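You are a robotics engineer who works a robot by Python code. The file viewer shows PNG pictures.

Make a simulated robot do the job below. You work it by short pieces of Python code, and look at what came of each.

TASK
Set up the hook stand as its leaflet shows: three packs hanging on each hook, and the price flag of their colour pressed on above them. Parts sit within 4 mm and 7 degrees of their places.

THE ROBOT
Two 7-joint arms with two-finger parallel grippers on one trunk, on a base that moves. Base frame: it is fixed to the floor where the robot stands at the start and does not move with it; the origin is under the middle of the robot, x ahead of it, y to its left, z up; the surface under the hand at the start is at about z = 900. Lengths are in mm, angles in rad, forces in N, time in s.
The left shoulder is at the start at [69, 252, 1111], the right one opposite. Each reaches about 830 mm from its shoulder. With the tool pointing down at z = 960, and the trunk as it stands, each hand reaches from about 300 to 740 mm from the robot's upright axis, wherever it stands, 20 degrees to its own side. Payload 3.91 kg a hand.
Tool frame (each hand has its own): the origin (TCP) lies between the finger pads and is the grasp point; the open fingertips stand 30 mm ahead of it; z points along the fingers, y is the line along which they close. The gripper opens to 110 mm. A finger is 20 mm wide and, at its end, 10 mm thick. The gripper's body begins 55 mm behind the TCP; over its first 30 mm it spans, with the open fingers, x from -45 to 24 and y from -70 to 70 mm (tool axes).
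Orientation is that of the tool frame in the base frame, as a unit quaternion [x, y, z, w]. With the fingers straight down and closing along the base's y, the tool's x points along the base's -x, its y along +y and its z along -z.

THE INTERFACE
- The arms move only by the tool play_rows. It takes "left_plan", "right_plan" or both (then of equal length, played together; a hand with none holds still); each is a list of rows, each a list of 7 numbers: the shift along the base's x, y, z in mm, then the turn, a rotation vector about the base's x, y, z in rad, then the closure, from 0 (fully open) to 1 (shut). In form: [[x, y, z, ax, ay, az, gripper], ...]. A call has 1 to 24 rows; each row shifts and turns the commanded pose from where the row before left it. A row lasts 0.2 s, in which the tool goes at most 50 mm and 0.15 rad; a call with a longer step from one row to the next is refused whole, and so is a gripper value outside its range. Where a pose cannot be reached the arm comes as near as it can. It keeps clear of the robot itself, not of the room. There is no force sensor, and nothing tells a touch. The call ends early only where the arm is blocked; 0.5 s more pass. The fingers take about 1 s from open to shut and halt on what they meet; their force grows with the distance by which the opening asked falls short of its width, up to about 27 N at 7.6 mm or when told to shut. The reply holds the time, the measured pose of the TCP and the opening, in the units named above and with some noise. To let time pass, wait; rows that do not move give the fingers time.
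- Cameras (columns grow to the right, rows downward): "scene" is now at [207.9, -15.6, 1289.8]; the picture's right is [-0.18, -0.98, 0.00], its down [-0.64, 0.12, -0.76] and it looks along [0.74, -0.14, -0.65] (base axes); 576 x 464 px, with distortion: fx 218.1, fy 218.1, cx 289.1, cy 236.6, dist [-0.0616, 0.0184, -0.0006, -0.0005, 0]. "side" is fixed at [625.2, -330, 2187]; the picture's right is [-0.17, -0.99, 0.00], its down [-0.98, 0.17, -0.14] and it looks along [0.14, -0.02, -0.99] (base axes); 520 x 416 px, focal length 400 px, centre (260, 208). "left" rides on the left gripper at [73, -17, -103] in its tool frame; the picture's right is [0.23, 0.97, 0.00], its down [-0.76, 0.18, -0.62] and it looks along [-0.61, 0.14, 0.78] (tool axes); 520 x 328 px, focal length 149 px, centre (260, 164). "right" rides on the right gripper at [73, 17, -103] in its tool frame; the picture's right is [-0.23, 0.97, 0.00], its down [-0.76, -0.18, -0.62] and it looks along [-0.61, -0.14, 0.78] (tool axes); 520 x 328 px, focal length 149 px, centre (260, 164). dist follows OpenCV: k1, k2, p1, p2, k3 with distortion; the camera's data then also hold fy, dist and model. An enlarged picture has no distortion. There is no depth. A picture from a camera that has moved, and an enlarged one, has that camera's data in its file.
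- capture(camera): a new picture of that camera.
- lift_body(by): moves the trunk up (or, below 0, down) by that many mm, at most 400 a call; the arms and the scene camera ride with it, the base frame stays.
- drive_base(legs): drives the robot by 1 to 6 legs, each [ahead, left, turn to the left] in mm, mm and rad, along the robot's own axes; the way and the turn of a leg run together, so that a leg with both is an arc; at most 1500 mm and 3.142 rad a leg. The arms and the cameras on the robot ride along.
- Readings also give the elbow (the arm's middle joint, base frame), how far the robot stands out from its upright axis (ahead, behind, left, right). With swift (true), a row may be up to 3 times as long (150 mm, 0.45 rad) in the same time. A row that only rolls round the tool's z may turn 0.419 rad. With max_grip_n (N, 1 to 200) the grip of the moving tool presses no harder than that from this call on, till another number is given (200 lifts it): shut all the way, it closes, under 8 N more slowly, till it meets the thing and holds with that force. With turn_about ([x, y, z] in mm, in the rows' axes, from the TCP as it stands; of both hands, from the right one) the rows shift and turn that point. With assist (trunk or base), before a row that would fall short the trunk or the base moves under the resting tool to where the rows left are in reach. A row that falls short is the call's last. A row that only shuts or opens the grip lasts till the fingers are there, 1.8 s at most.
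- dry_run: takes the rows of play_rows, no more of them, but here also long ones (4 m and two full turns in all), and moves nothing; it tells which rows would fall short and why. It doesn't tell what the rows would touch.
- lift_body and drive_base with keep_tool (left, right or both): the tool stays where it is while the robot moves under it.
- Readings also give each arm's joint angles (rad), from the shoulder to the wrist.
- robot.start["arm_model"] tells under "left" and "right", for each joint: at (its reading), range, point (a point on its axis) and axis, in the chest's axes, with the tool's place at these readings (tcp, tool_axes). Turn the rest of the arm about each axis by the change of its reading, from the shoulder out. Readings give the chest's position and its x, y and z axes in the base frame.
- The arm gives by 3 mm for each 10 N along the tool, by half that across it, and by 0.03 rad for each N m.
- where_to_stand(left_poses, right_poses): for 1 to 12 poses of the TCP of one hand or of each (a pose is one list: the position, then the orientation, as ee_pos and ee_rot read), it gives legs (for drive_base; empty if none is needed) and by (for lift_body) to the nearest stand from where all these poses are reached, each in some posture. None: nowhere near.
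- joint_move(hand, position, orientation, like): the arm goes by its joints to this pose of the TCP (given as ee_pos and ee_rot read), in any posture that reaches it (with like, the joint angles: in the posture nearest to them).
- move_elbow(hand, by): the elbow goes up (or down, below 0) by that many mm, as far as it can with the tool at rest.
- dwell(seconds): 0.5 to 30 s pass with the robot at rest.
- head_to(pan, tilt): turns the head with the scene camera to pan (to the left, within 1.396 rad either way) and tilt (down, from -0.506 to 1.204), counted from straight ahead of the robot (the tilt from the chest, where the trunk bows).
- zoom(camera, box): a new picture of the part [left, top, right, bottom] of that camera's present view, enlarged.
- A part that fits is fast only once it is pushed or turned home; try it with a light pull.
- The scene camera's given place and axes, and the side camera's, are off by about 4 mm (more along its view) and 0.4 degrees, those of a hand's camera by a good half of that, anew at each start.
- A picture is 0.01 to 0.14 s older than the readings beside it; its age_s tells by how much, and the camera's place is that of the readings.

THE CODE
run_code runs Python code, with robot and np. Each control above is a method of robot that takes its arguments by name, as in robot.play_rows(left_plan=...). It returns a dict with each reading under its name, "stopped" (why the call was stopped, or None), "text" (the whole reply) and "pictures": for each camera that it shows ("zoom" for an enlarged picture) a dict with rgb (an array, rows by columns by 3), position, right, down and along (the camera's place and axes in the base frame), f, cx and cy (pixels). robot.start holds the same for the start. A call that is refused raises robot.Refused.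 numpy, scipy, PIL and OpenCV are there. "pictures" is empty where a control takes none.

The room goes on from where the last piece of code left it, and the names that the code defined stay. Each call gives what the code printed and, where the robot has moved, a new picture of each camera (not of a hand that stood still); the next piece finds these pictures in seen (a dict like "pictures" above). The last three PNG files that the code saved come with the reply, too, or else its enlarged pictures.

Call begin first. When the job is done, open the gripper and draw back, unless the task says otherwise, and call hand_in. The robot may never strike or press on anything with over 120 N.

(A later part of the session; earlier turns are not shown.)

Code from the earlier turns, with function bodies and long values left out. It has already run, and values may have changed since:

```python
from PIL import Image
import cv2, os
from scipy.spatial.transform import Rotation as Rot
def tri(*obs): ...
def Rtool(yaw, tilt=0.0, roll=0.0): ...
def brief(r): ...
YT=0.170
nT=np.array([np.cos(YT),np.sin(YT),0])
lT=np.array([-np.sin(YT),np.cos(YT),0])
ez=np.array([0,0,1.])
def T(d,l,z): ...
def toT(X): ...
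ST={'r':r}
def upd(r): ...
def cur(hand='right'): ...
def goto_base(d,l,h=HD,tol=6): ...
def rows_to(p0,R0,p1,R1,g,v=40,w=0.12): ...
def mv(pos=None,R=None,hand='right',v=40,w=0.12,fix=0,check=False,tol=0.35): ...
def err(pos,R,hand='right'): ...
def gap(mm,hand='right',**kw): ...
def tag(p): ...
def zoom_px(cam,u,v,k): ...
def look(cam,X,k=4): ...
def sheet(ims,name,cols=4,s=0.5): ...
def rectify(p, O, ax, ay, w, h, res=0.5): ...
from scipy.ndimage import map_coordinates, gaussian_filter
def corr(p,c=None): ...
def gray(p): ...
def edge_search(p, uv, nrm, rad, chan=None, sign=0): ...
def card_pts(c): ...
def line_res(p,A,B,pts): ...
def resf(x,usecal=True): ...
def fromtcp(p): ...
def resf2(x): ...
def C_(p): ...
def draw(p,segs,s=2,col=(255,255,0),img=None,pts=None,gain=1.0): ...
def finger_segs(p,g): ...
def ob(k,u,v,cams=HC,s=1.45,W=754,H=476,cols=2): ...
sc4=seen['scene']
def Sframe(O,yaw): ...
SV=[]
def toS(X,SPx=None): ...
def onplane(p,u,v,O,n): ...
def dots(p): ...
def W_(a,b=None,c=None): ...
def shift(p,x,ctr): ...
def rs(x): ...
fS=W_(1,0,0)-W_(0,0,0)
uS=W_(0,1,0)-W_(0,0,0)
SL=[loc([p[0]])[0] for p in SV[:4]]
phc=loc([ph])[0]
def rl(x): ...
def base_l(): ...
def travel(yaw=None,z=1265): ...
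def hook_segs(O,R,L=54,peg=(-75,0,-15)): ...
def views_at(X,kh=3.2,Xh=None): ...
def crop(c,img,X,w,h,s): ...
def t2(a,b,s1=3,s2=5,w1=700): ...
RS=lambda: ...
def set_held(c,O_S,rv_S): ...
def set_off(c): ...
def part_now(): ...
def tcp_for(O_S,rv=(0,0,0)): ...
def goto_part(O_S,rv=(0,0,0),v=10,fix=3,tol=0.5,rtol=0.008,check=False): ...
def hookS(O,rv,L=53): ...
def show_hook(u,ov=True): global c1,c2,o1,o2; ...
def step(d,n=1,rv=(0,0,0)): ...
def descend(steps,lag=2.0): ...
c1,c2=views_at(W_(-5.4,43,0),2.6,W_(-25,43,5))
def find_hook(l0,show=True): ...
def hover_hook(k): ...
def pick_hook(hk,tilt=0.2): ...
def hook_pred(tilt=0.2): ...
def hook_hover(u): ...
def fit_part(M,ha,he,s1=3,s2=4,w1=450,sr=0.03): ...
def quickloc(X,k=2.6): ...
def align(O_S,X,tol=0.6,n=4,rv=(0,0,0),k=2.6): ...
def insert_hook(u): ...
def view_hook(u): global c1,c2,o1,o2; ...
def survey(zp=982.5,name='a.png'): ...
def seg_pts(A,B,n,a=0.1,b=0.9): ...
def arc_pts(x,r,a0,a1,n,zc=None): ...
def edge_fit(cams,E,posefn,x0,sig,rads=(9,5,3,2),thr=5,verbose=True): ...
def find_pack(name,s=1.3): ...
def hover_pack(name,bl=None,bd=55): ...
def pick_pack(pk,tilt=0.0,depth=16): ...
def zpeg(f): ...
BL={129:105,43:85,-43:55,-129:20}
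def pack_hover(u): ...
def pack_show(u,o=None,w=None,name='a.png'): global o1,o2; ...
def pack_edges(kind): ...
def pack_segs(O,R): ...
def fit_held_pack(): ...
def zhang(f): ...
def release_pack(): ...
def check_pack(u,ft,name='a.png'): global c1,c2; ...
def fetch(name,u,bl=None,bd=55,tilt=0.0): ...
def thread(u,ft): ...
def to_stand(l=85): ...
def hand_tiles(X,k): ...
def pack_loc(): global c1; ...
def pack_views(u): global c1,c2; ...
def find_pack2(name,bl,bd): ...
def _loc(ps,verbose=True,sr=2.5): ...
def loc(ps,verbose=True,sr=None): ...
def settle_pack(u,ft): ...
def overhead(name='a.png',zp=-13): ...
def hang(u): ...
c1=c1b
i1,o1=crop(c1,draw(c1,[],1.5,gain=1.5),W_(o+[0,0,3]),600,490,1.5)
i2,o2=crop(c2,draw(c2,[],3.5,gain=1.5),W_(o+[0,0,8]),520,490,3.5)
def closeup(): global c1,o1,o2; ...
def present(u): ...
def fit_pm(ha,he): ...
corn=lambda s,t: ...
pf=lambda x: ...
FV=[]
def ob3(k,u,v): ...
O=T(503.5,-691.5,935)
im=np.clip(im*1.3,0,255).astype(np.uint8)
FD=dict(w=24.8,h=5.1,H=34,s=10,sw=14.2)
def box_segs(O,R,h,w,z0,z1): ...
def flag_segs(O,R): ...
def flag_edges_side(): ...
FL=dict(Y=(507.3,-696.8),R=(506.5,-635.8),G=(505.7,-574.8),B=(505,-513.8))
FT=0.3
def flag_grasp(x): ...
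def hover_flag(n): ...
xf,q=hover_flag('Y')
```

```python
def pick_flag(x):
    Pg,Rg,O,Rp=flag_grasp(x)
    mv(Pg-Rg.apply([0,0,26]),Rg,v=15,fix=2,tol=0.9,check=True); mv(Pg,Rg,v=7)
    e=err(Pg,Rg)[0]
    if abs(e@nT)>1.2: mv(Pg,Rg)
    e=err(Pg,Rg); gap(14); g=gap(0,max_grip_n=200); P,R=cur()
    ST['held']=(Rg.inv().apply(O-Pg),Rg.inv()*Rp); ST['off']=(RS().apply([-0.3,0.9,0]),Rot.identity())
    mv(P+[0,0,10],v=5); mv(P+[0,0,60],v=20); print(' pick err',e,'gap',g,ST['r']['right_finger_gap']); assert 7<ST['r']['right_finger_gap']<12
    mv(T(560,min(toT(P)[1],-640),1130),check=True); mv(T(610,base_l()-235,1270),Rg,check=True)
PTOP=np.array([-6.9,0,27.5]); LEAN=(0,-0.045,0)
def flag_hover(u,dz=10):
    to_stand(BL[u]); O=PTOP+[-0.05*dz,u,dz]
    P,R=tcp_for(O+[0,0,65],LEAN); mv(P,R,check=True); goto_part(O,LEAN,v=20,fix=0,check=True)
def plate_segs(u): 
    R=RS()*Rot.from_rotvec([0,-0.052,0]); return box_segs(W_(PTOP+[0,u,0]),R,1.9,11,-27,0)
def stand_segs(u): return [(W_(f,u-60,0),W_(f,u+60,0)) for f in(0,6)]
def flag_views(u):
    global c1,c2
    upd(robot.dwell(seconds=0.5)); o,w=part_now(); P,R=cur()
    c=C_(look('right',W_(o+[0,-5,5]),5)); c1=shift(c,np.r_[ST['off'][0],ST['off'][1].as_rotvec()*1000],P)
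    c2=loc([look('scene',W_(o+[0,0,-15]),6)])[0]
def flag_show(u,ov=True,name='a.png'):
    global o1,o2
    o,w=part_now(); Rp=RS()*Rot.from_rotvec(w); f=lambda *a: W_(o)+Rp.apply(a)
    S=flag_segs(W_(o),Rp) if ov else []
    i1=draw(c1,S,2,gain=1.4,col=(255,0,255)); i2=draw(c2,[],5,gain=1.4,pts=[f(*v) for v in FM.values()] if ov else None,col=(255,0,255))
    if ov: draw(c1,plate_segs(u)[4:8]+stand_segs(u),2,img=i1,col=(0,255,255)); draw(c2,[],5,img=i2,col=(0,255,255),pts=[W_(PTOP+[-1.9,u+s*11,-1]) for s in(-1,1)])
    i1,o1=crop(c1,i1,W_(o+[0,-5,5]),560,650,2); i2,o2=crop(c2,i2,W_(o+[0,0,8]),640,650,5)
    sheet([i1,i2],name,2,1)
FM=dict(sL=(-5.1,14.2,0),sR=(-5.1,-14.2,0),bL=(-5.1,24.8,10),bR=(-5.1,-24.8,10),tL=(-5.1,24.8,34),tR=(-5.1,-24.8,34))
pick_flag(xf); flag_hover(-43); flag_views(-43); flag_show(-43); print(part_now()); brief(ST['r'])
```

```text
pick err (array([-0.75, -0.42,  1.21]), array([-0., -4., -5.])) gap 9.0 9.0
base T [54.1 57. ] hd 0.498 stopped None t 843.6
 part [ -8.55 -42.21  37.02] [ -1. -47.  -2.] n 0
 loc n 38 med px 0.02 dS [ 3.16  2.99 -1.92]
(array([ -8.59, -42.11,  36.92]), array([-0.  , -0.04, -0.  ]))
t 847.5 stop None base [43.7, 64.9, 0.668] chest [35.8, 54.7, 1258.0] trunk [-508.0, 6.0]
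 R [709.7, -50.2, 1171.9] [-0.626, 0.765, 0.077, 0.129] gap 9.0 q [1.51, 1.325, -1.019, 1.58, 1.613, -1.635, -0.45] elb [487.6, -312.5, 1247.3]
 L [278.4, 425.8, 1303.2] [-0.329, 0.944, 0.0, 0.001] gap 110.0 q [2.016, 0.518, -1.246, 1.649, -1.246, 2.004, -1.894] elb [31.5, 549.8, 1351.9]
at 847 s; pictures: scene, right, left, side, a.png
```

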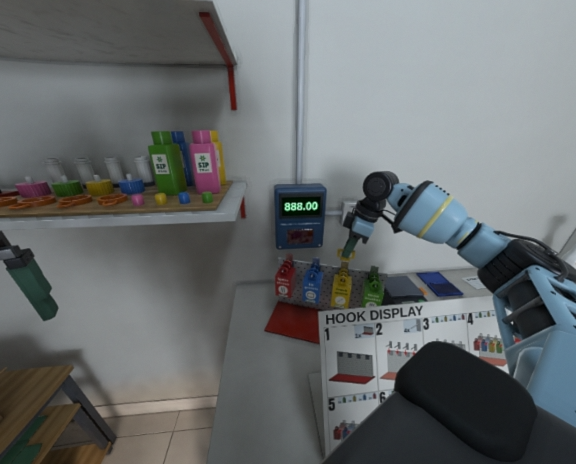

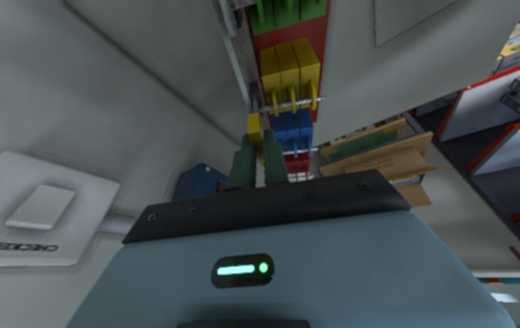

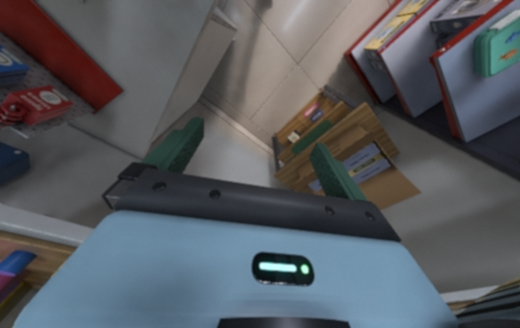

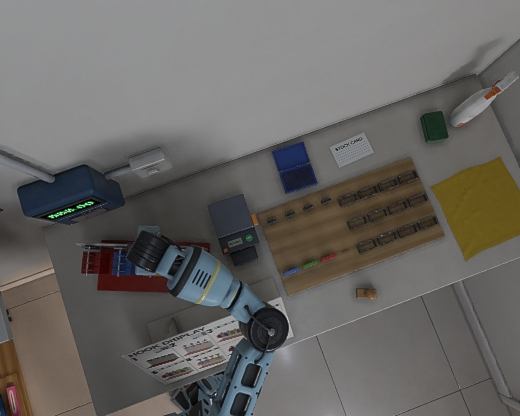

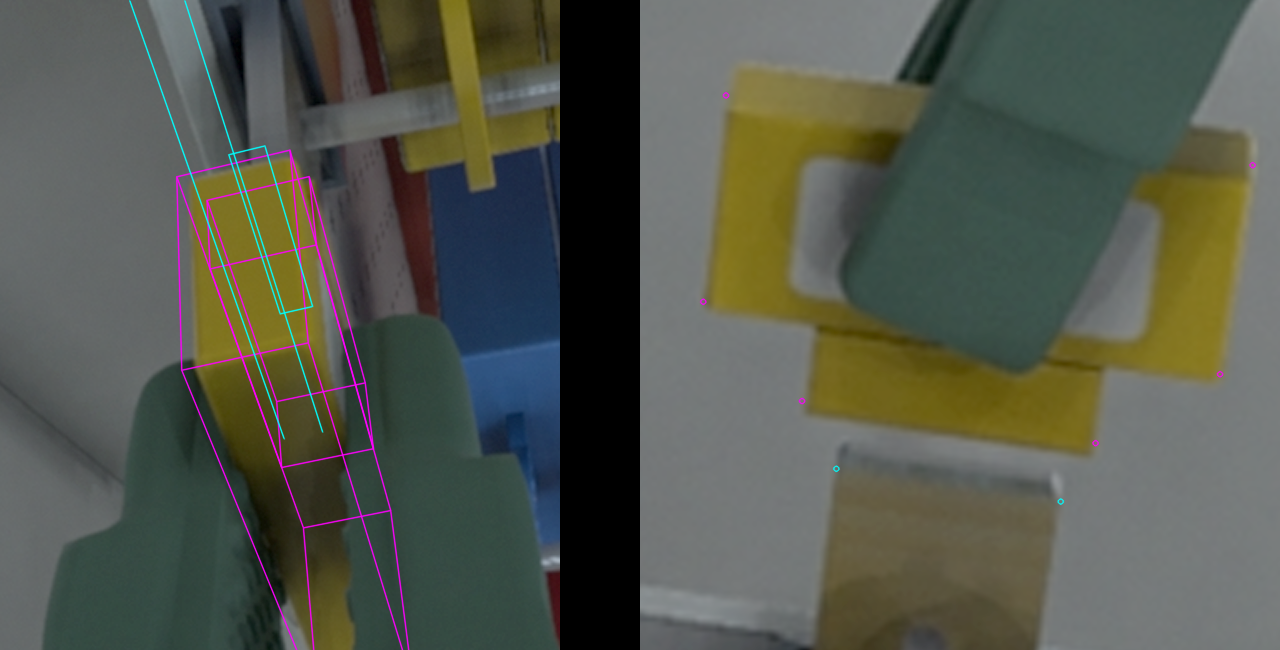

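```python
r=upd(robot.move_elbow(hand='right',by=110)); print(r['stopped'],toT(r['right_elbow']),r['right_joint angles'])
FD['h']=4.75
FM={k:(-4.75,)+v[1:] for k,v in FM.items()}
def flag_edges_front():
    w,h,H,s_,sw=FD['w'],FD['h'],FD['H'],FD['s'],FD['sw']
    E=[seg_pts((-h,-sw,0),(-h,sw,0),14)]+[seg_pts((-h,s*sw,0),(-h,s*sw,s_),5,.15,.6) for s in(-1,1)]+[seg_pts((-h,s*w,s_),(-h,s*w,H),8) for s in(-1,1)]+[seg_pts((-h,s*w,s_),(-h,s*sw,s_),5,.15,.8) for s in(-1,1)]+[seg_pts((h,s*w,H-.3),(h,s*14,H-.3),4) for s in(1,)]
    return np.vstack([e[0] for e in E]),np.vstack([e[1] for e in E])
def side_rect(c,uplane,zc,name=None):
    im=rectify(c,W_(-8,uplane,zc),-fS,-ez,30,30,0.1); return im
def flag_measure(u,show=True):
    global c1
    flag_views(u); o,w=part_now(); Rp=RS()*Rot.from_rotvec(w)
    # hand view: flag's end face and the plate's side face
    a=rectify(c1,W_(o)+Rp.apply([0,-FD['w'],22]),Rp.apply([-1,0,0]),Rp.apply([0,0,-1]),20,28,0.1)
    Rl_=RS()*Rot.from_rotvec([0,-0.052,0]); b=rectify(c1,W_(PTOP+[0,u,0])+Rl_.apply([0,-11,-14]),Rl_.apply([-1,0,0]),Rl_.apply([0,0,-1]),20,28,0.1)
    return a,b
a,b=flag_measure(-43)
ims=[]
for im in(a,b):
    im=np.clip(255*(im/255.)**(1/1.6),0,255).astype(np.uint8); im=cv2.resize(im,None,fx=2,fy=2,interpolation=cv2.INTER_CUBIC)
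    for t_ in range(0,400,20): im[:8 if t_%100 else 25,t_]=(255,0,255); im[-8 if t_%100 else -25:,t_]=(255,0,255)
    ims.append(im)
sheet(ims,'b.png',2,1); flag_show(-43); print(part_now())
```

```text
None [ 408.78 -393.13 1338.8 ] [2.69, 1.26, -2.489, 1.581, 1.934, -1.311, -0.525]
 loc n 41 med px 0.03 dS [ 3.73  3.52 -1.24]
(array([ -8.24, -43.17,  36.22]), array([-0.  , -0.05,  0.01]))
at 851 s; pictures: scene, side, b.png, a.png
```

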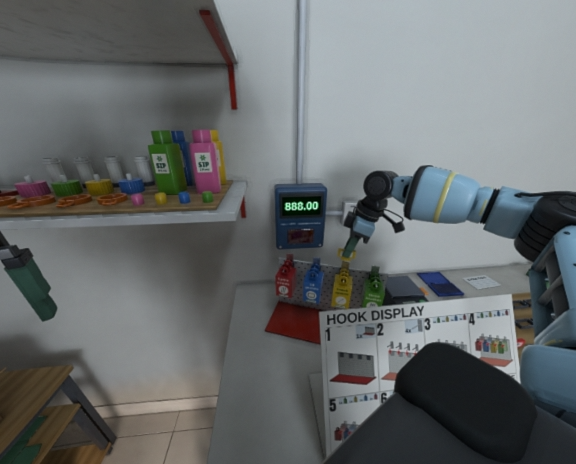

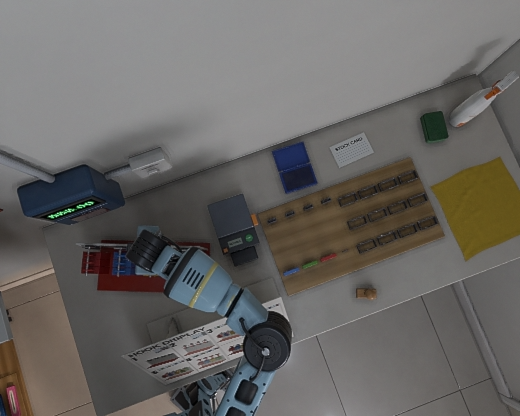

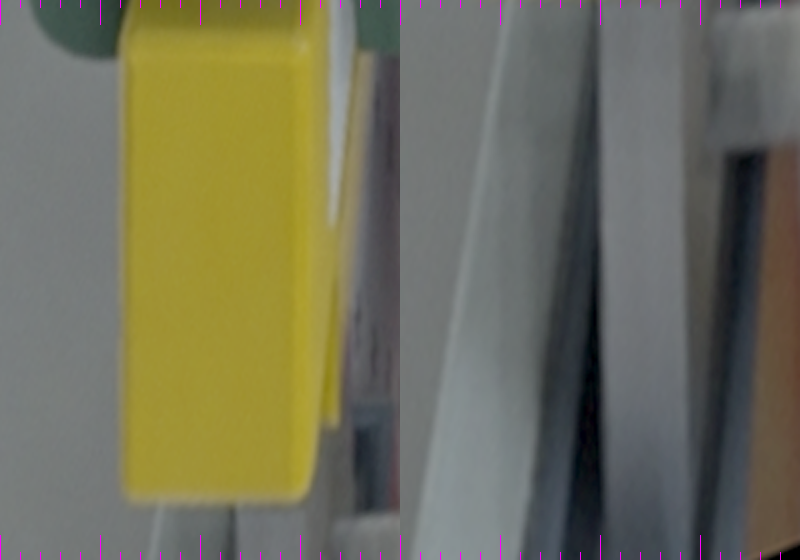

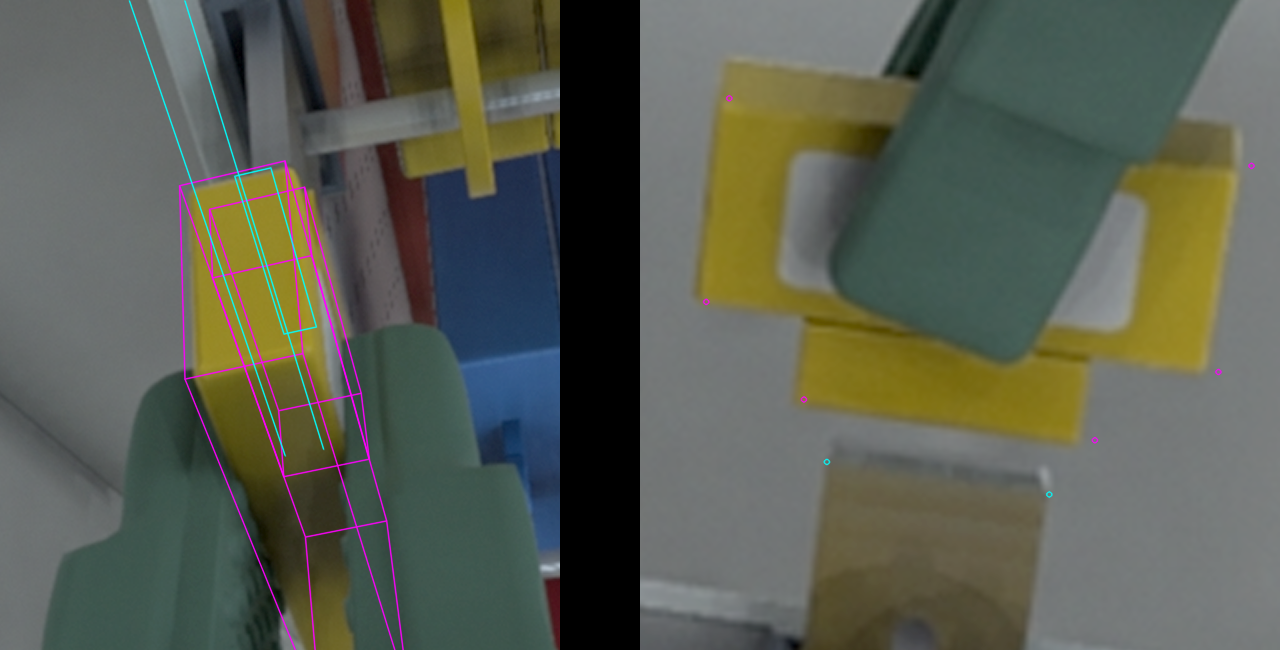

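```python
def flag_measure(u,first=False):
    flag_views(u); o,w=part_now(); Rp=RS()*Rot.from_rotvec(w)
    a=rectify(c1,W_(o)+Rp.apply([0,-FD['w'],22]),Rp.apply([-1,0,0]),Rp.apply([0,0,-1]),20,16,0.1).astype(float)
    Rl_=RS()*Rot.from_rotvec([0,-0.045,0]); b=rectify(c1,W_(PTOP+[0,u,0])+Rl_.apply([0,-11,-21]),Rl_.apply([-1,0,0]),Rl_.apply([0,0,-1]),20,8,0.1).astype(float)
    ch=a-a.mean(2,keepdims=True); pa=np.linalg.norm(np.gradient(gaussian_filter(ch.mean(0),(1.5,0)),axis=0),axis=1); ia=35+np.argmax(pa[35:75])
    pb=np.gradient(gaussian_filter(b.mean((0,2)),1.5)); ib=48+np.argmax(pb[48:118])
    dflag=(ia+0.5)*0.1-10+4.6; dpl=(ib+0.5)*0.1-10+2.0      # both towards -f
    t,Rh=ST['held']; ST['held']=(t+Rh.apply([-dflag,0,0]),Rh)
    ST['off']=(ST['off'][0]+fS*dpl,ST['off'][1]); o,w=part_now()
    pf_=lambda x:(W_(o[0],x[0],x[1]),RS()*Rot.from_rotvec([x[2]/100,w[1],w[2]])); best=None
    for du,dz in[(0,0),(2,0),(-2,0),(0,2),(0,-2)]:
        x,q=edge_fit([c2],flag_edges_front(),pf_,np.array([o[1]+du,o[2]+dz,w[0]*100]),np.array([3,3,3]),verbose=False,rads=(5,3,2))
        if best is None or q>best[1]: best=(x,q)
    x,q=best
    if first:
        Rn=pf_(x)[1]; ST['held']=(ST['held'][0],(ST['off'][1]*cur()[1]).inv()*Rn)
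    ST['off']=(ST['off'][0]+RS().apply([0,x[0]-o[1],x[1]-o[2]]),ST['off'][1])
    o,w=part_now(); print(' flag at',o,(w*1000).round(0),'roll %.0f q %.2f dflag %.2f dplate %.2f'%(x[2]*10,q,dflag,dpl))
    globals()['c1']=shift(c1,np.r_[fS*dpl,0,0,0],c1['position'])
    return o,w,q
def flag_align(u,dz=3):
    tg=PTOP+[-0.045*dz,u,dz]; o,w=part_now()
    if abs(w[0])>0.012 or abs(w[2])>0.012 or abs(w[1]-LEAN[1])>0.012:
        goto_part(tg+[0,0,3],LEAN,fix=0); o,w,q=flag_measure(u)
    for i in range(5):
        e=tg-o
        if np.abs(e[:2]).max()<0.5 and abs(e[2])<1.2: return True
        step(e*(0.9 if i==0 else 0.75),max(1,int(np.linalg.norm(e)/3))); o,w,q=flag_measure(u)
    return np.abs((tg-o)[:2]).max()<0.9
flag_measure(-43,True); print(flag_align(-43)); flag_show(-43)
```

```text
loc n 40 med px 0.03 dS [ 3.66  3.37 -1.19]
 flag at [ -7.04 -42.17  34.67] [ -5. -48.   5.] roll -5 q 0.87 dflag 0.75 dplate 1.95
 loc n 44 med px 0.03 dS [ 3.68  3.27 -1.13]
 flag at [ -6.65 -42.24  30.77] [ -5. -48.   5.] roll -6 q 0.87 dflag -0.05 dplate 0.95
 loc n 43 med px 0.03 dS [ 3.63  3.22 -1.17]
 flag at [ -6.95 -42.34  30.8 ] [ -5. -48.   5.] roll -5 q 0.85 dflag 0.05 dplate -0.15
 loc n 41 med px 0.02 dS [ 3.19  2.98 -1.71]
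 flag at [ -6.93 -42.7   30.2 ] [ -5. -48.   5.] roll -5 q 0.89 dflag -0.05 dplate 0.55
True
at 855 s; pictures: scene, right, side, a.png
```

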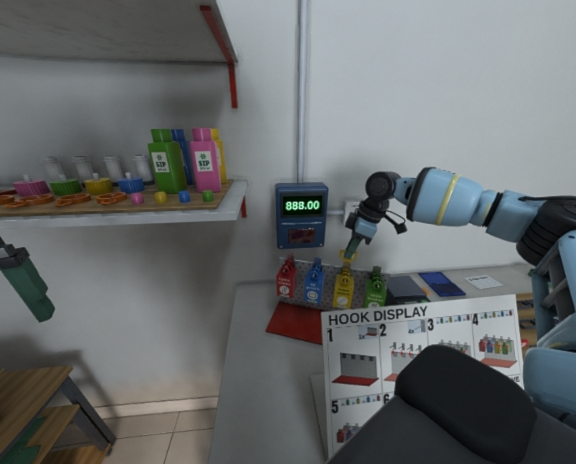

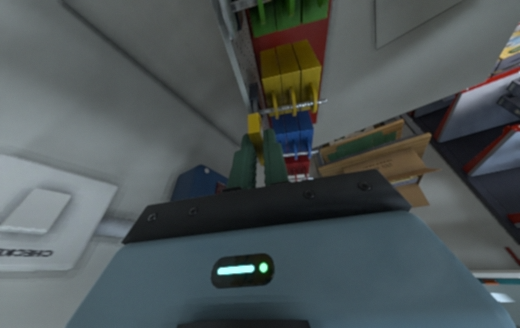

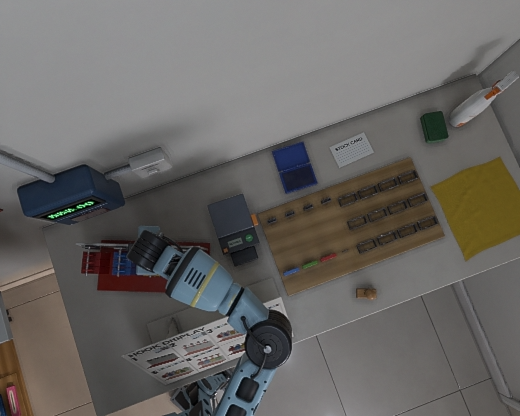

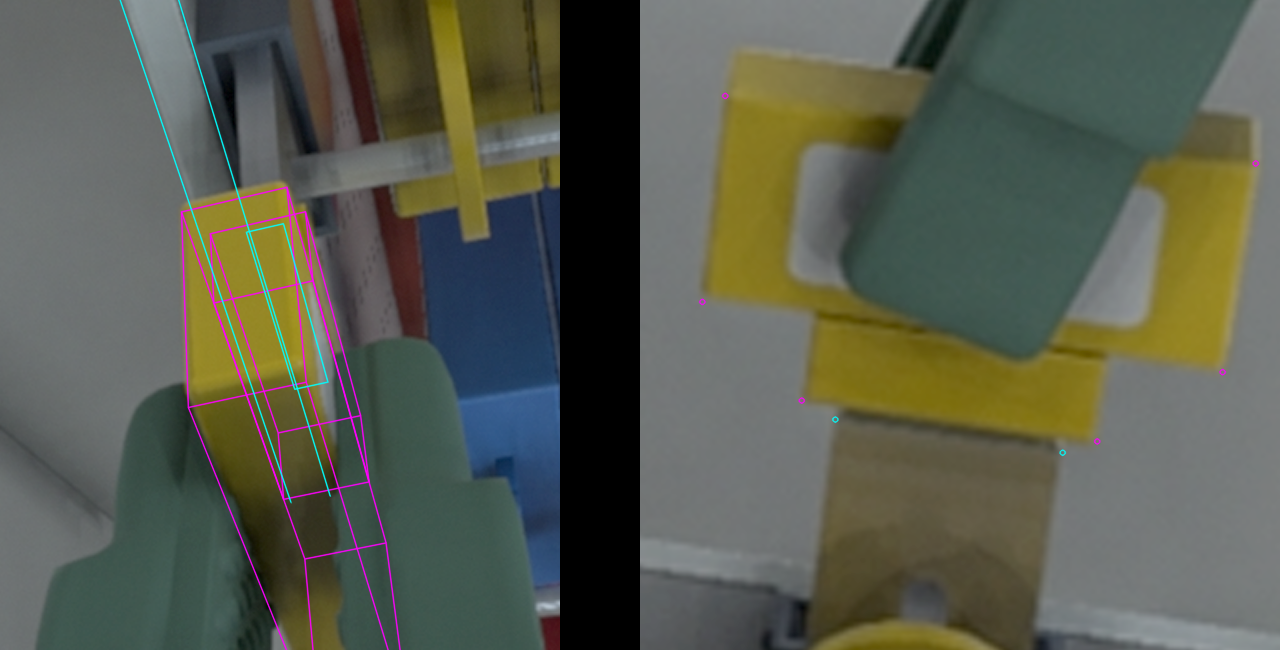

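```python
def flag_z(u,zguess):
    global c2
    upd(robot.dwell(seconds=0.5)); c2=loc([look('scene',W_(-7,u,10),6)],verbose=False)[0]
    pf_=lambda x:(W_(PTOP[0]+0.045*(27.5-x[1]),x[0],x[1]),RS()*Rot.from_rotvec([x[2]/100,-0.045,0])); best=None
    for dz in (0,2,-2,4,6):
        x,q=edge_fit([c2],flag_edges_front(),pf_,np.array([u,zguess+dz,0]),np.array([3,3,4]),verbose=False,rads=(5,3,2))
        if best is None or q>best[1]: best=(x,q)
    return best
def press(u,steps,stop=3.0,st=None):
    st=st or dict(cmd=part_now()[0][2],z=part_now()[0][2])
    for s_ in steps:
        step([0.045*s_,0,-s_],max(1,int(np.ceil(abs(s_)/2)))); st['cmd']-=s_
        x,q=flag_z(u,max(st['z']-max(s_,0),14)); st['z']=x[1]
        print('  cmd %.1f  seen z %.2f u %.2f roll %.0f q %.2f  hand'%(st['cmd'],x[1],x[0],x[2]*10,q),part_now()[0],ST['r']['right_finger_gap'])
        if x[1]-st['cmd']>stop: break
    return st
st=press(-43,[2.5,2.5,2.5,2.5,2.5,2,2]); flag_views(-43); flag_show(-43,False)
```

```text
cmd 27.7  seen z 27.85 u -42.66 roll -3 q 0.98  hand [ -6.36 -42.99  28.7 ] 9.0
  cmd 25.2  seen z 25.51 u -42.83 roll -8 q 0.83  hand [ -5.21 -42.89  26.5 ] 9.0
  cmd 22.7  seen z 22.14 u -42.75 roll -9 q 0.81  hand [ -6.03 -43.36  23.6 ] 9.0
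  cmd 20.2  seen z 18.18 u -43.34 roll -10 q 0.91  hand [ -6.82 -43.73  19.08] 9.0
  cmd 17.7  seen z 18.16 u -43.26 roll -5 q 0.91  hand [ -6.89 -43.65  19.1 ] 9.0
  cmd 15.7  seen z 17.98 u -43.27 roll -6 q 0.91  hand [ -6.89 -43.73  18.9 ] 9.0
  cmd 13.7  seen z 17.91 u -43.22 roll -6 q 0.91  hand [ -6.78 -43.75  18.79] 9.0
 loc n 47 med px 0.02 dS [ 2.97  2.97 -1.75]
at 865 s; pictures: scene, right, side, a.png
```

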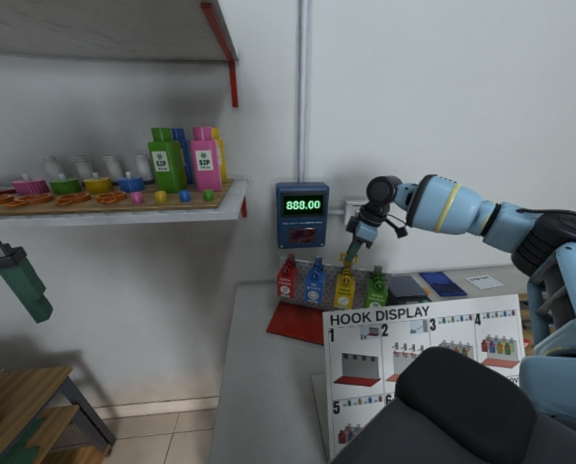

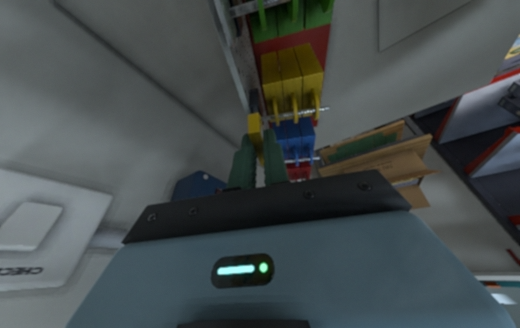

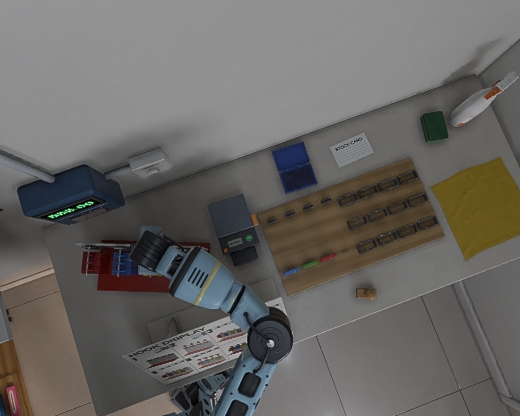

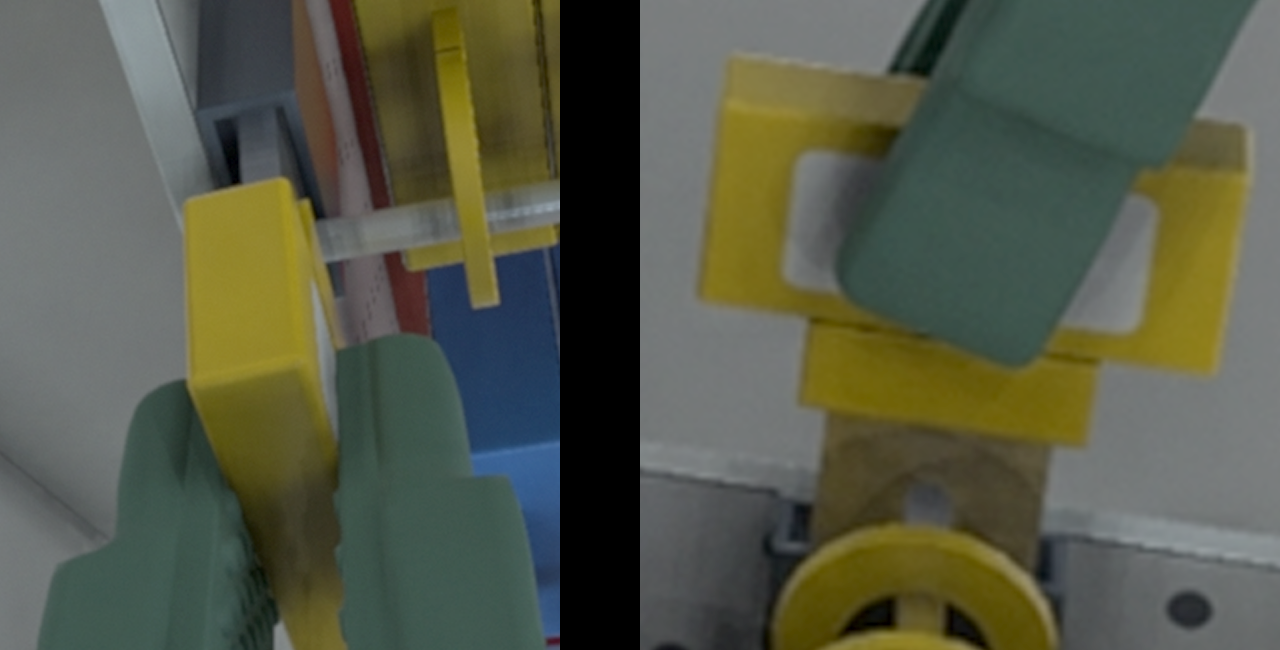

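```python
def front_rect(u): return np.clip(255*(rectify(c2,W_(-9,u,15),-uS,-ez,70,80,0.2)/255.)**(1/1.5),0,255).astype(np.uint8)
st=press(-43,[2],stop=9,st=st); ims=[front_rect(-43)]
st=press(-43,[-6.2],stop=9,st=st); ims.append(front_rect(-43))
st=press(-43,[-2.2],stop=9,st=st); ims.append(front_rect(-43))
for im in ims: im[::25,::4]=(255,0,255)
sheet(ims,'a.png',3,1.3)
```

```text
cmd 11.7  seen z 17.84 u -43.15 roll -6 q 0.91  hand [ -6.79 -43.54  18.81] 9.0
  cmd 17.9  seen z 18.00 u -43.11 roll -3 q 0.91  hand [ -6.79 -43.54  18.91] 9.0
  cmd 20.1  seen z 18.16 u -43.18 roll -7 q 0.91  hand [ -6.89 -43.59  18.99] 9.0
at 868 s; pictures: scene, side, a.png
```

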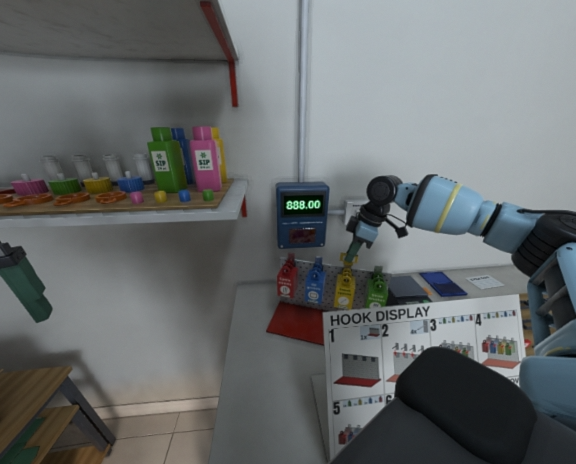

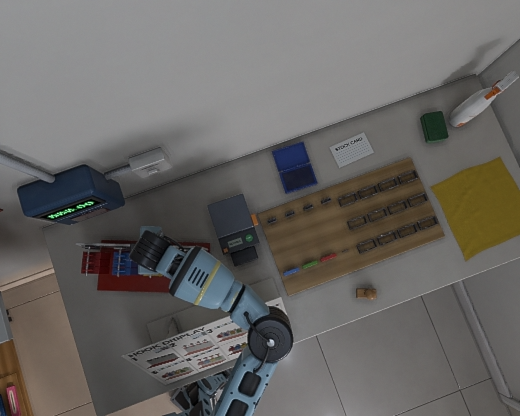

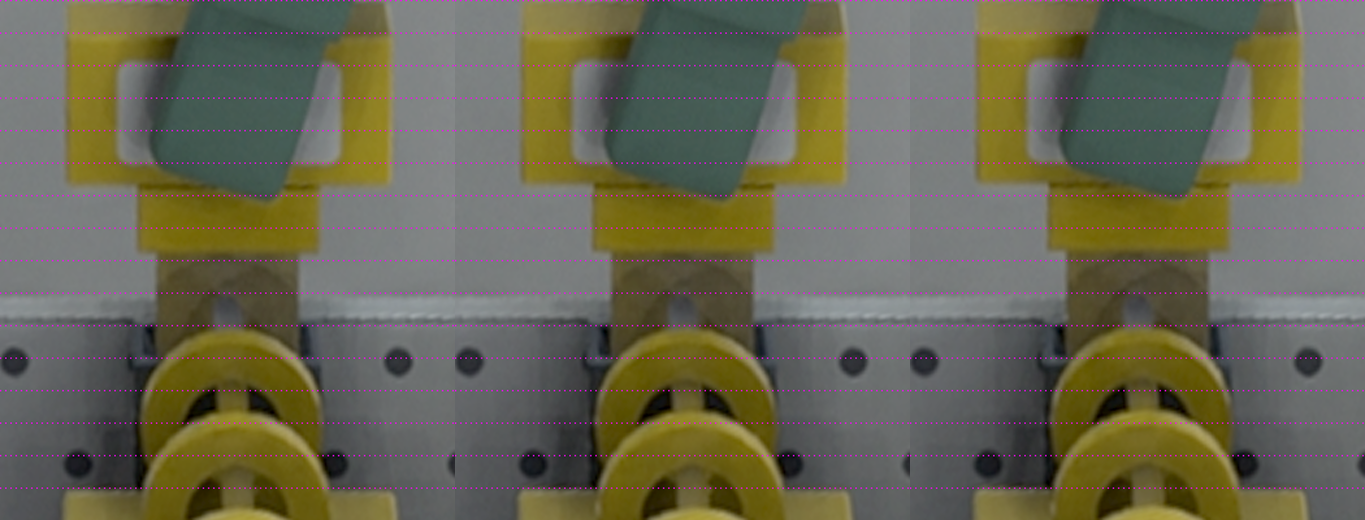

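```python
ims=[ims[2]]
for k in range(2):
    st=press(-43,[-1.2],stop=9,st=st); im=front_rect(-43); im[::25,::4]=(255,0,255); ims.append(im)
    if st['z']>19.5: break
sheet(ims,'a.png',3,1.3)
```

```text
cmd 21.3  seen z 19.70 u -43.16 roll -6 q 0.91  hand [ -6.09 -43.02  20.39] 9.0
at 869 s; pictures: scene, side, a.png
```

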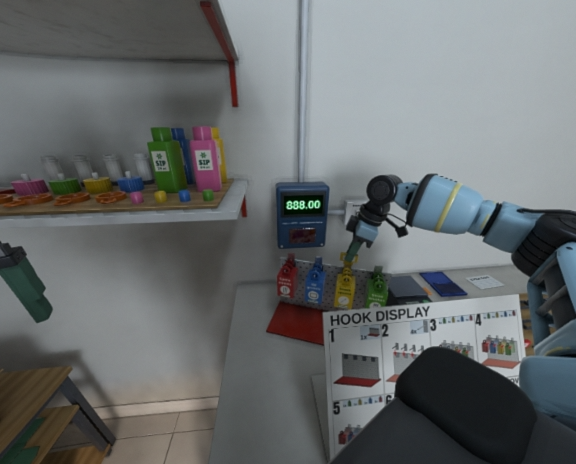

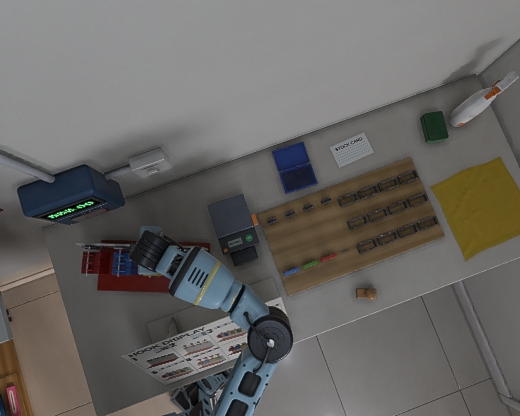

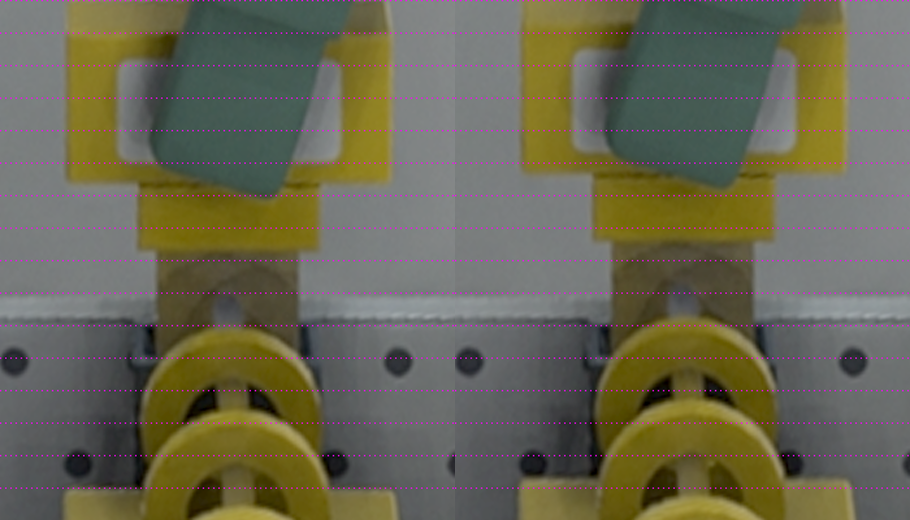

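```python
def flag_release(u,st):
    step([0,0,18.3-st['cmd']],2); gap(13); gap(20); P,R=cur(); mv(P-R.apply([0,0,28]),v=8); mv(cur()[0]+[0,0,40],v=20)
    x,q=flag_z(u,18); print(' flag rests z %.2f u %.2f roll %.0f q %.2f'%(x[1],x[0],x[2]*10,q))
    Image.fromarray(crop(c2,draw(c2,[],1.6,gain=1.4),W_(-20,u,-5),520,520,1.6)[0]).save('c.png')
st=press(-43,[3.5,3.5],stop=9,st=st)
flag_release(-43,st)
def travel_flag():
    P,R=cur(); mv([P[0],P[1],1270]); mv(T(610,base_l()-235,1270),Rtool(YT+np.pi/2,FT),check=True)
travel_flag(); goto_base(-25,-410)
FL=dict(R=(507.6,-637.3),G=(506.8,-576.3),B=(506,-515.3))
def hover_flag(n):
    d,l=FL[n]; x0=np.array([d,l,1.2,910.5]); Pg,Rg,O,Rp=flag_grasp(x0); gap(26)
    Pa=Pg-Rg.apply([0,0,42]); mv(T(540,min(l-40,-600),1100),Rg,check=True); mv(Pa,Rg,v=25,check=True); upd(robot.dwell(seconds=0.5))
    c=C_(look('right',O+[0,0,24],5)); best=None
    for dd,dl in[(0,0),(2,0),(-2,0),(0,2.5),(0,-2.5)]:
        x,q=edge_fit([c],flag_edges_side(),pf,x0+[dd,dl,0,0],np.array([4,4,3,0.2]),verbose=False,rads=(8,5,3,2))
        if best is None or q>best[1]: best=(x,q)
    x,q=best; print(' flag',n,x,'q %.2f'%q)
    Image.fromarray(draw(c,flag_segs(*pf(x)),1.2,gain=1.3,col=(255,0,255))).save('b.png'); return x,q
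xf,q=hover_flag('R'); brief(ST['r'])
```

```text
cmd 17.8  seen z 18.05 u -42.94 roll -5 q 0.89  hand [ -5.4  -41.9   19.42] 9.0
  cmd 14.3  seen z 17.93 u -42.84 roll -5 q 0.91  hand [ -5.83 -42.8   19.22] 9.0
 flag rests z 18.23 u -42.63 roll 7 q 0.91
base T [ -25.  -413.2] hd 0.496 stopped None t 883.7
 flag R [ 506.51 -636.36    0.46  910.53] q 0.55
t 888.3 stop None base [45.3, -411.6, 0.666] chest [42.2, -415.7, 1255.8] trunk [-505.0, 9.0]
 R [612.6, -559.1, 992.7] [0.762, -0.631, -0.115, -0.095] gap 25.9 q [2.126, 1.6, -2.192, 1.916, 1.707, -1.15, -0.833] elb [437.2, -852.5, 1239.8]
 L [281.9, -46.0, 1302.1] [-0.329, 0.944, 0.0, 0.001] gap 110.0 q [2.042, 0.52, -1.244, 1.656, -1.234, 2.009, -1.885] elb [38.0, 81.5, 1356.0]
at 888 s; pictures: scene, right, left, side, c.png, b.png
```

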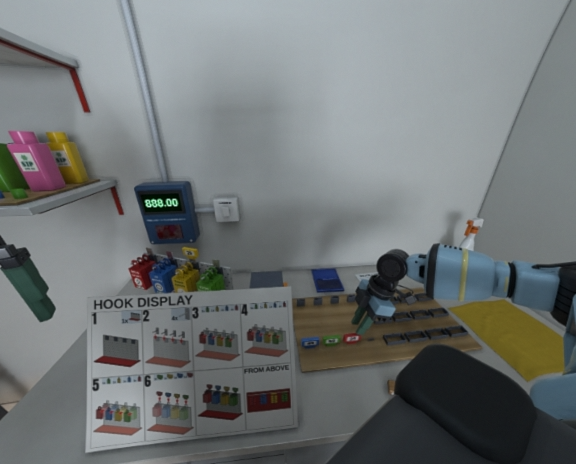

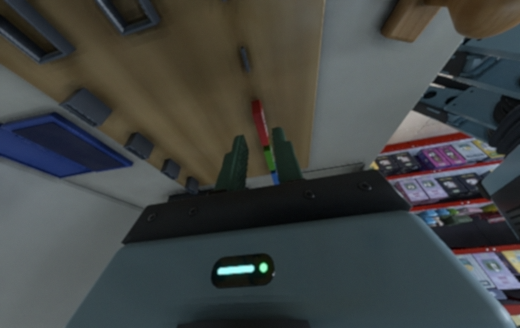

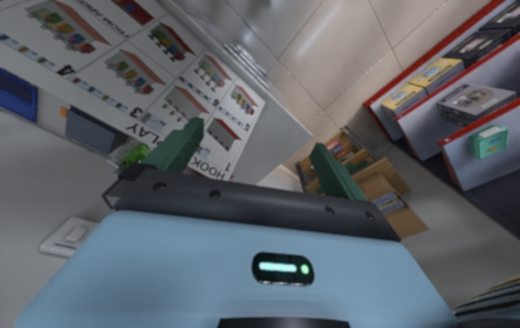

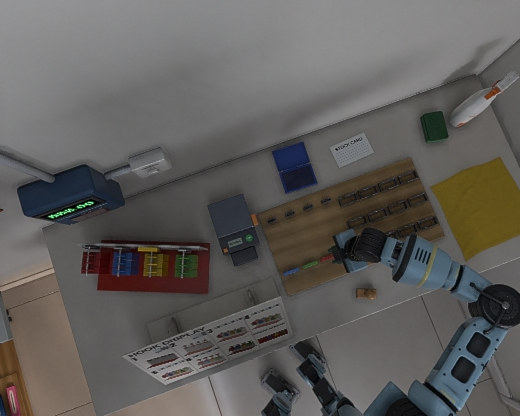

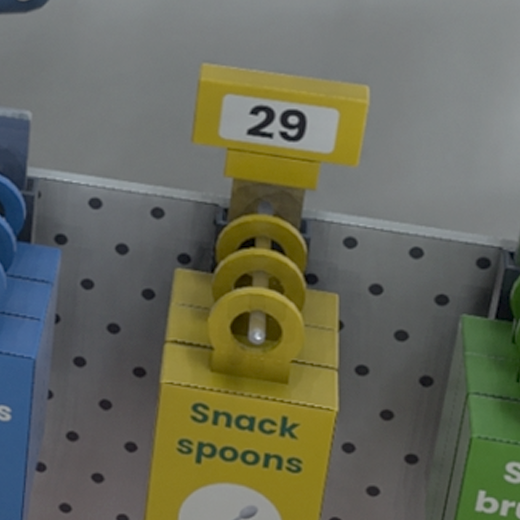

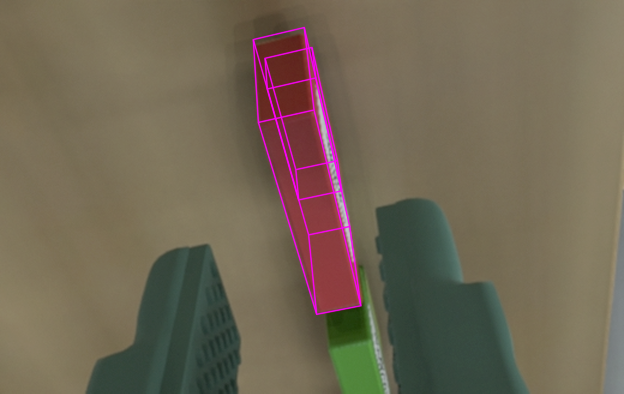

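```python
scA=seen['scene']
print('checker front TL',[toT(tri((sc4,313,145),(scA,135,184))[0])],'BR',toT(tri((sc4,358,212),(scA,198,241))[0]),'BL',toT(tri((sc4,310,211),(scA,149,244))[0]))
def elbow_ok(zmin=1320):
    e=toT(ST['r']['right_elbow'])
    if e[2]<zmin: r=upd(robot.move_elbow(hand='right',by=float(zmin+20-e[2])))
    print(' elbow',toT(ST['r']['right_elbow']).round(0),ST['r']['right_joint angles'])
def flag_hover(u,dz=10):
    elbow_ok(); to_stand(BL[u]); O=PTOP+[-0.05*dz,u,dz]
    P,R=tcp_for(O+[0,0,65],LEAN); mv(P,R,check=True); elbow_ok(1345); goto_part(O,LEAN,v=20,fix=0,check=True); elbow_ok(1300)
_pick_flag=pick_flag
def pick_flag(x):
    _pick_flag(x); t,Rh=ST['held']; ST['held']=(t+Rh.apply([-0.7,0,-0.8]),Rh); ST['off']=(RS().apply([1.5,0.9,0]),Rot.identity())
pick_flag(xf); elbow_ok(); to_stand(BL[129])
O=PTOP+[-0.5,129,10]; P,R=tcp_for(O,LEAN); print('body corners',[toT(P+R.apply([x_,-72,z_])).round(0) for x_ in(-45,24) for z_ in(-55,-110)])
p0,R0=cur(); print(robot.dry_run(right_plan=rows_to(p0,R0,P+[0,0,65],R,1)+[[0,0,-45,0,0,0,1]]*2)['text'])
```

```text
checker front TL [array([ 855.39,   28.4 , 1314.08])] BR [ 846.07 -144.28 1093.6 ] BL [ 831.29   28.21 1100.65]
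 pick err (array([ 0.07, -0.66,  0.71]), array([  0., -10.,   6.])) gap 9.0 9.0
 elbow [ 359. -834. 1327.] [2.33, 1.216, -1.765, 1.306, 1.929, -1.805, -0.906]
base T [ 61.3 109.6] hd 0.495 stopped None t 901.6
body corners [array([ 827.,  -11., 1242.]), array([ 819.,  -25., 1295.]), array([ 804.,  -72., 1222.]), array([ 796.,  -87., 1274.])]
every row is in reach
at 903 s; pictures: scene, right, left, side
```

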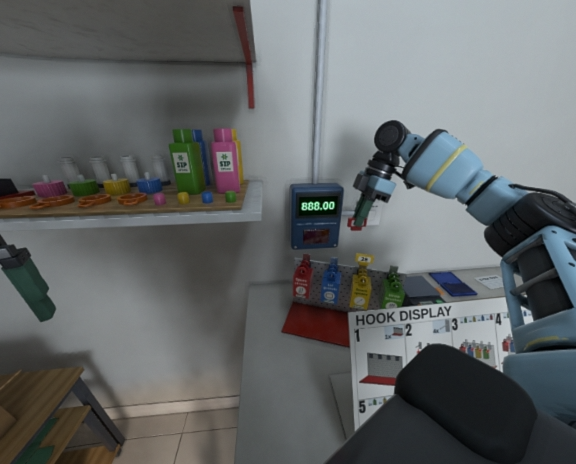

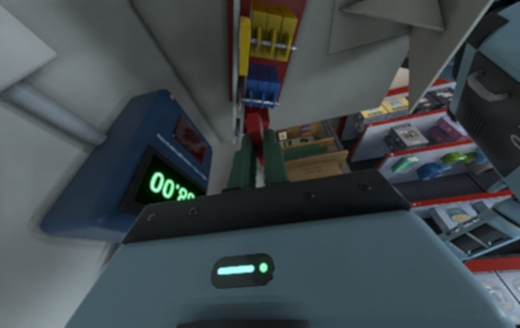

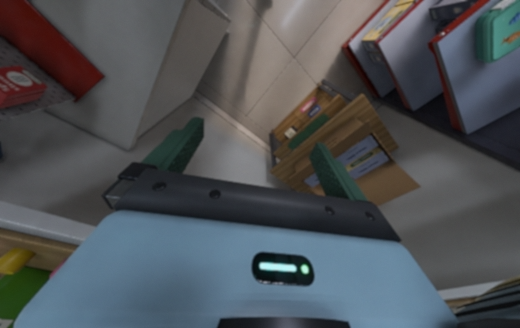

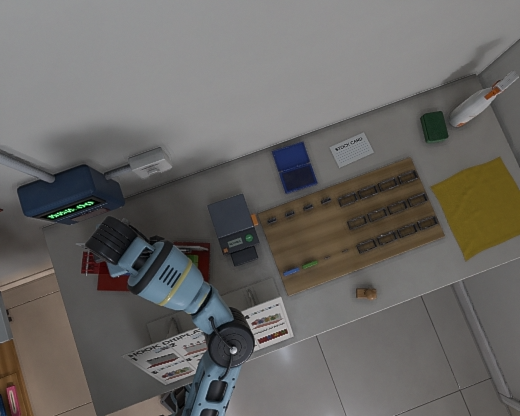

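```python
X,e=tri((phc,191/1.3,144/1.3),(SL[0],693/1.45,455/1.45),(C_(SV[4][1]),974/2,407/2)); print('left screw',toT(X),e)
pa_=look('scene',T(850,-58,1200),5); pb_=zoom_px('right',130,165,2.2)
sheet([draw(pa_,[],1.1,gain=1.3),draw(pb_,[],1.5,gain=1.4)],'a.png',2,1)
```

```text
left screw [ 833.31   19.42 1104.69] [0.7, 0.22, 0.91]
at 903 s; pictures: a.png
```

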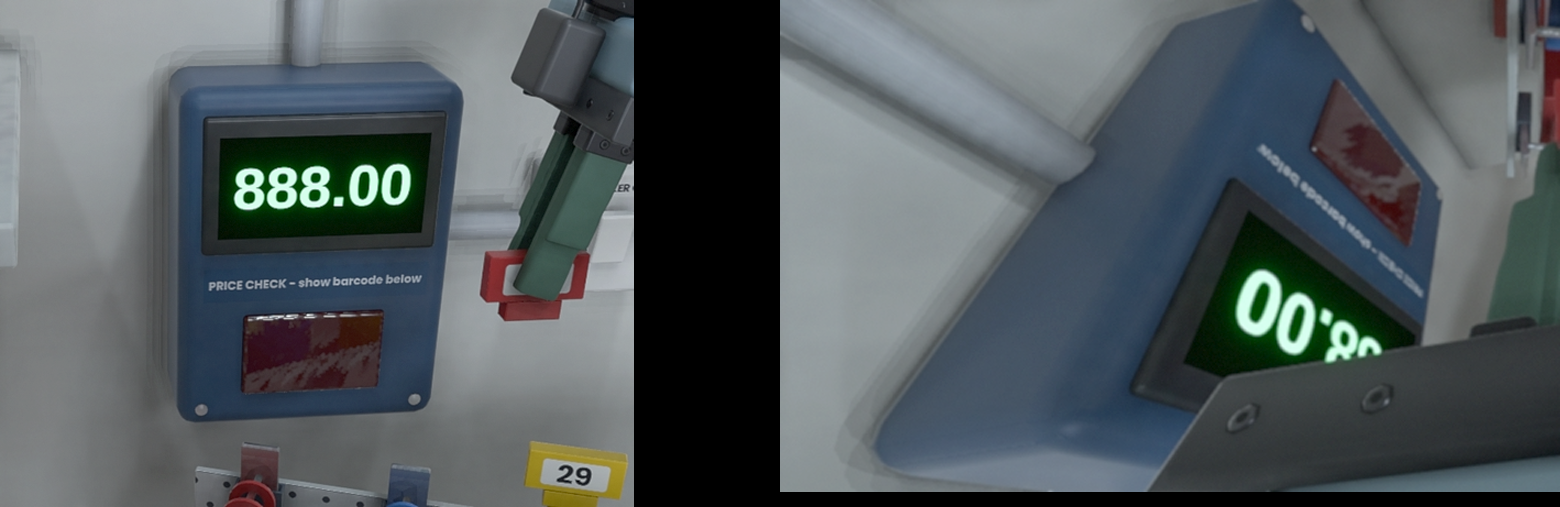

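```python
ca=loc([pa_])[0]; cb=C_(pb_)
for n,a,b in [('bezel TR',(445,112),(1132,391)),('bezel BR',(433,245),(1234,180)),('screw R',(414,399),(1309,23)),('screw L',(201,410),(1439,196)),('window BR',(378,386),(1336,81))]:
    X,e=tri((ca,a[0]/1.1,a[1]/1.1),(cb,(b[0]-780)/1.5,b[1]/1.5)); print(n,toT(X),e)
P,R=cur()
for n,uv in dict(blockTL=(523,22),blockBL=(512,78),blockB=(567,105)).items(): print(n,R.inv().apply(onplane(ca,uv[0]/1.1,uv[1]/1.1,P+R.apply([0,70,0]),R.apply([0,1,0]))-P))
```

```text
loc n 1 med px 0.00 dS [ 3.35  3.06 -1.41]
 loc rejected 1 0.0 0.1
bezel TR [ 832.25 -119.92 1294.84] [0.19, 0.19]
bezel BR [ 830.38 -120.68 1213.45] [0.17, 0.17]
screw R [ 830.79 -119.91 1106.28] [1.08, 1.08]
screw L [ 830.67   20.12 1106.34] [0.15, 0.15]
window BR [ 830.5   -94.16 1118.24] [0.11, 0.11]
blockTL [-89.54  70.   -90.14]
blockBL [-84.71  70.   -69.34]
blockB [-58.48  70.   -65.72]
at 903 s; pictures: none, as the robot has not moved
```

```python
P,R=cur()
def tool_box(x0,x1,y,z0,z1):
    f=lambda *a:P+R.apply(a); q=[(x0,-y),(x0,y),(x1,y),(x1,-y)]
    return [(f(*q[i],zz),f(*q[(i+1)%4],zz)) for zz in(z0,z1) for i in range(4)]+[(f(*q[i],z0),f(*q[i],z1)) for i in range(4)]
pa2=look('scene',P+R.apply([0,0,-70]),4); ca2=loc([pa2],verbose=False)[0]
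ps2=C_(look('side',P+R.apply([0,0,-70]),5))
ims=[]
for c,s_ in((ca2,1.3),(ps2,1.45)):
    im=draw(c,tool_box(-24,24,66,-55,-115),s_,gain=1.4,col=(255,0,255)); draw(c,tool_box(-45,-24,22,-70,-115),s_,img=im,col=(255,255,0)); ims.append(im)
sheet(ims,'a.png',2,1)
O=PTOP+[-0.5,129,10]; Pq,Rq=tcp_for(O,LEAN); print([toT(Pq+Rq.apply(v)).round(0) for v in[(-24,-66,-55),(-24,-66,-115),(-45,-22,-70),(0,-50,-190)]])
```

```text
loc failed ValueError
[array([ 815.,  -27., 1236.]), array([ 806.,  -43., 1293.]), array([ 779.,    4., 1254.]), array([ 772.,  -78., 1357.])]
at 903 s; pictures: a.png
```

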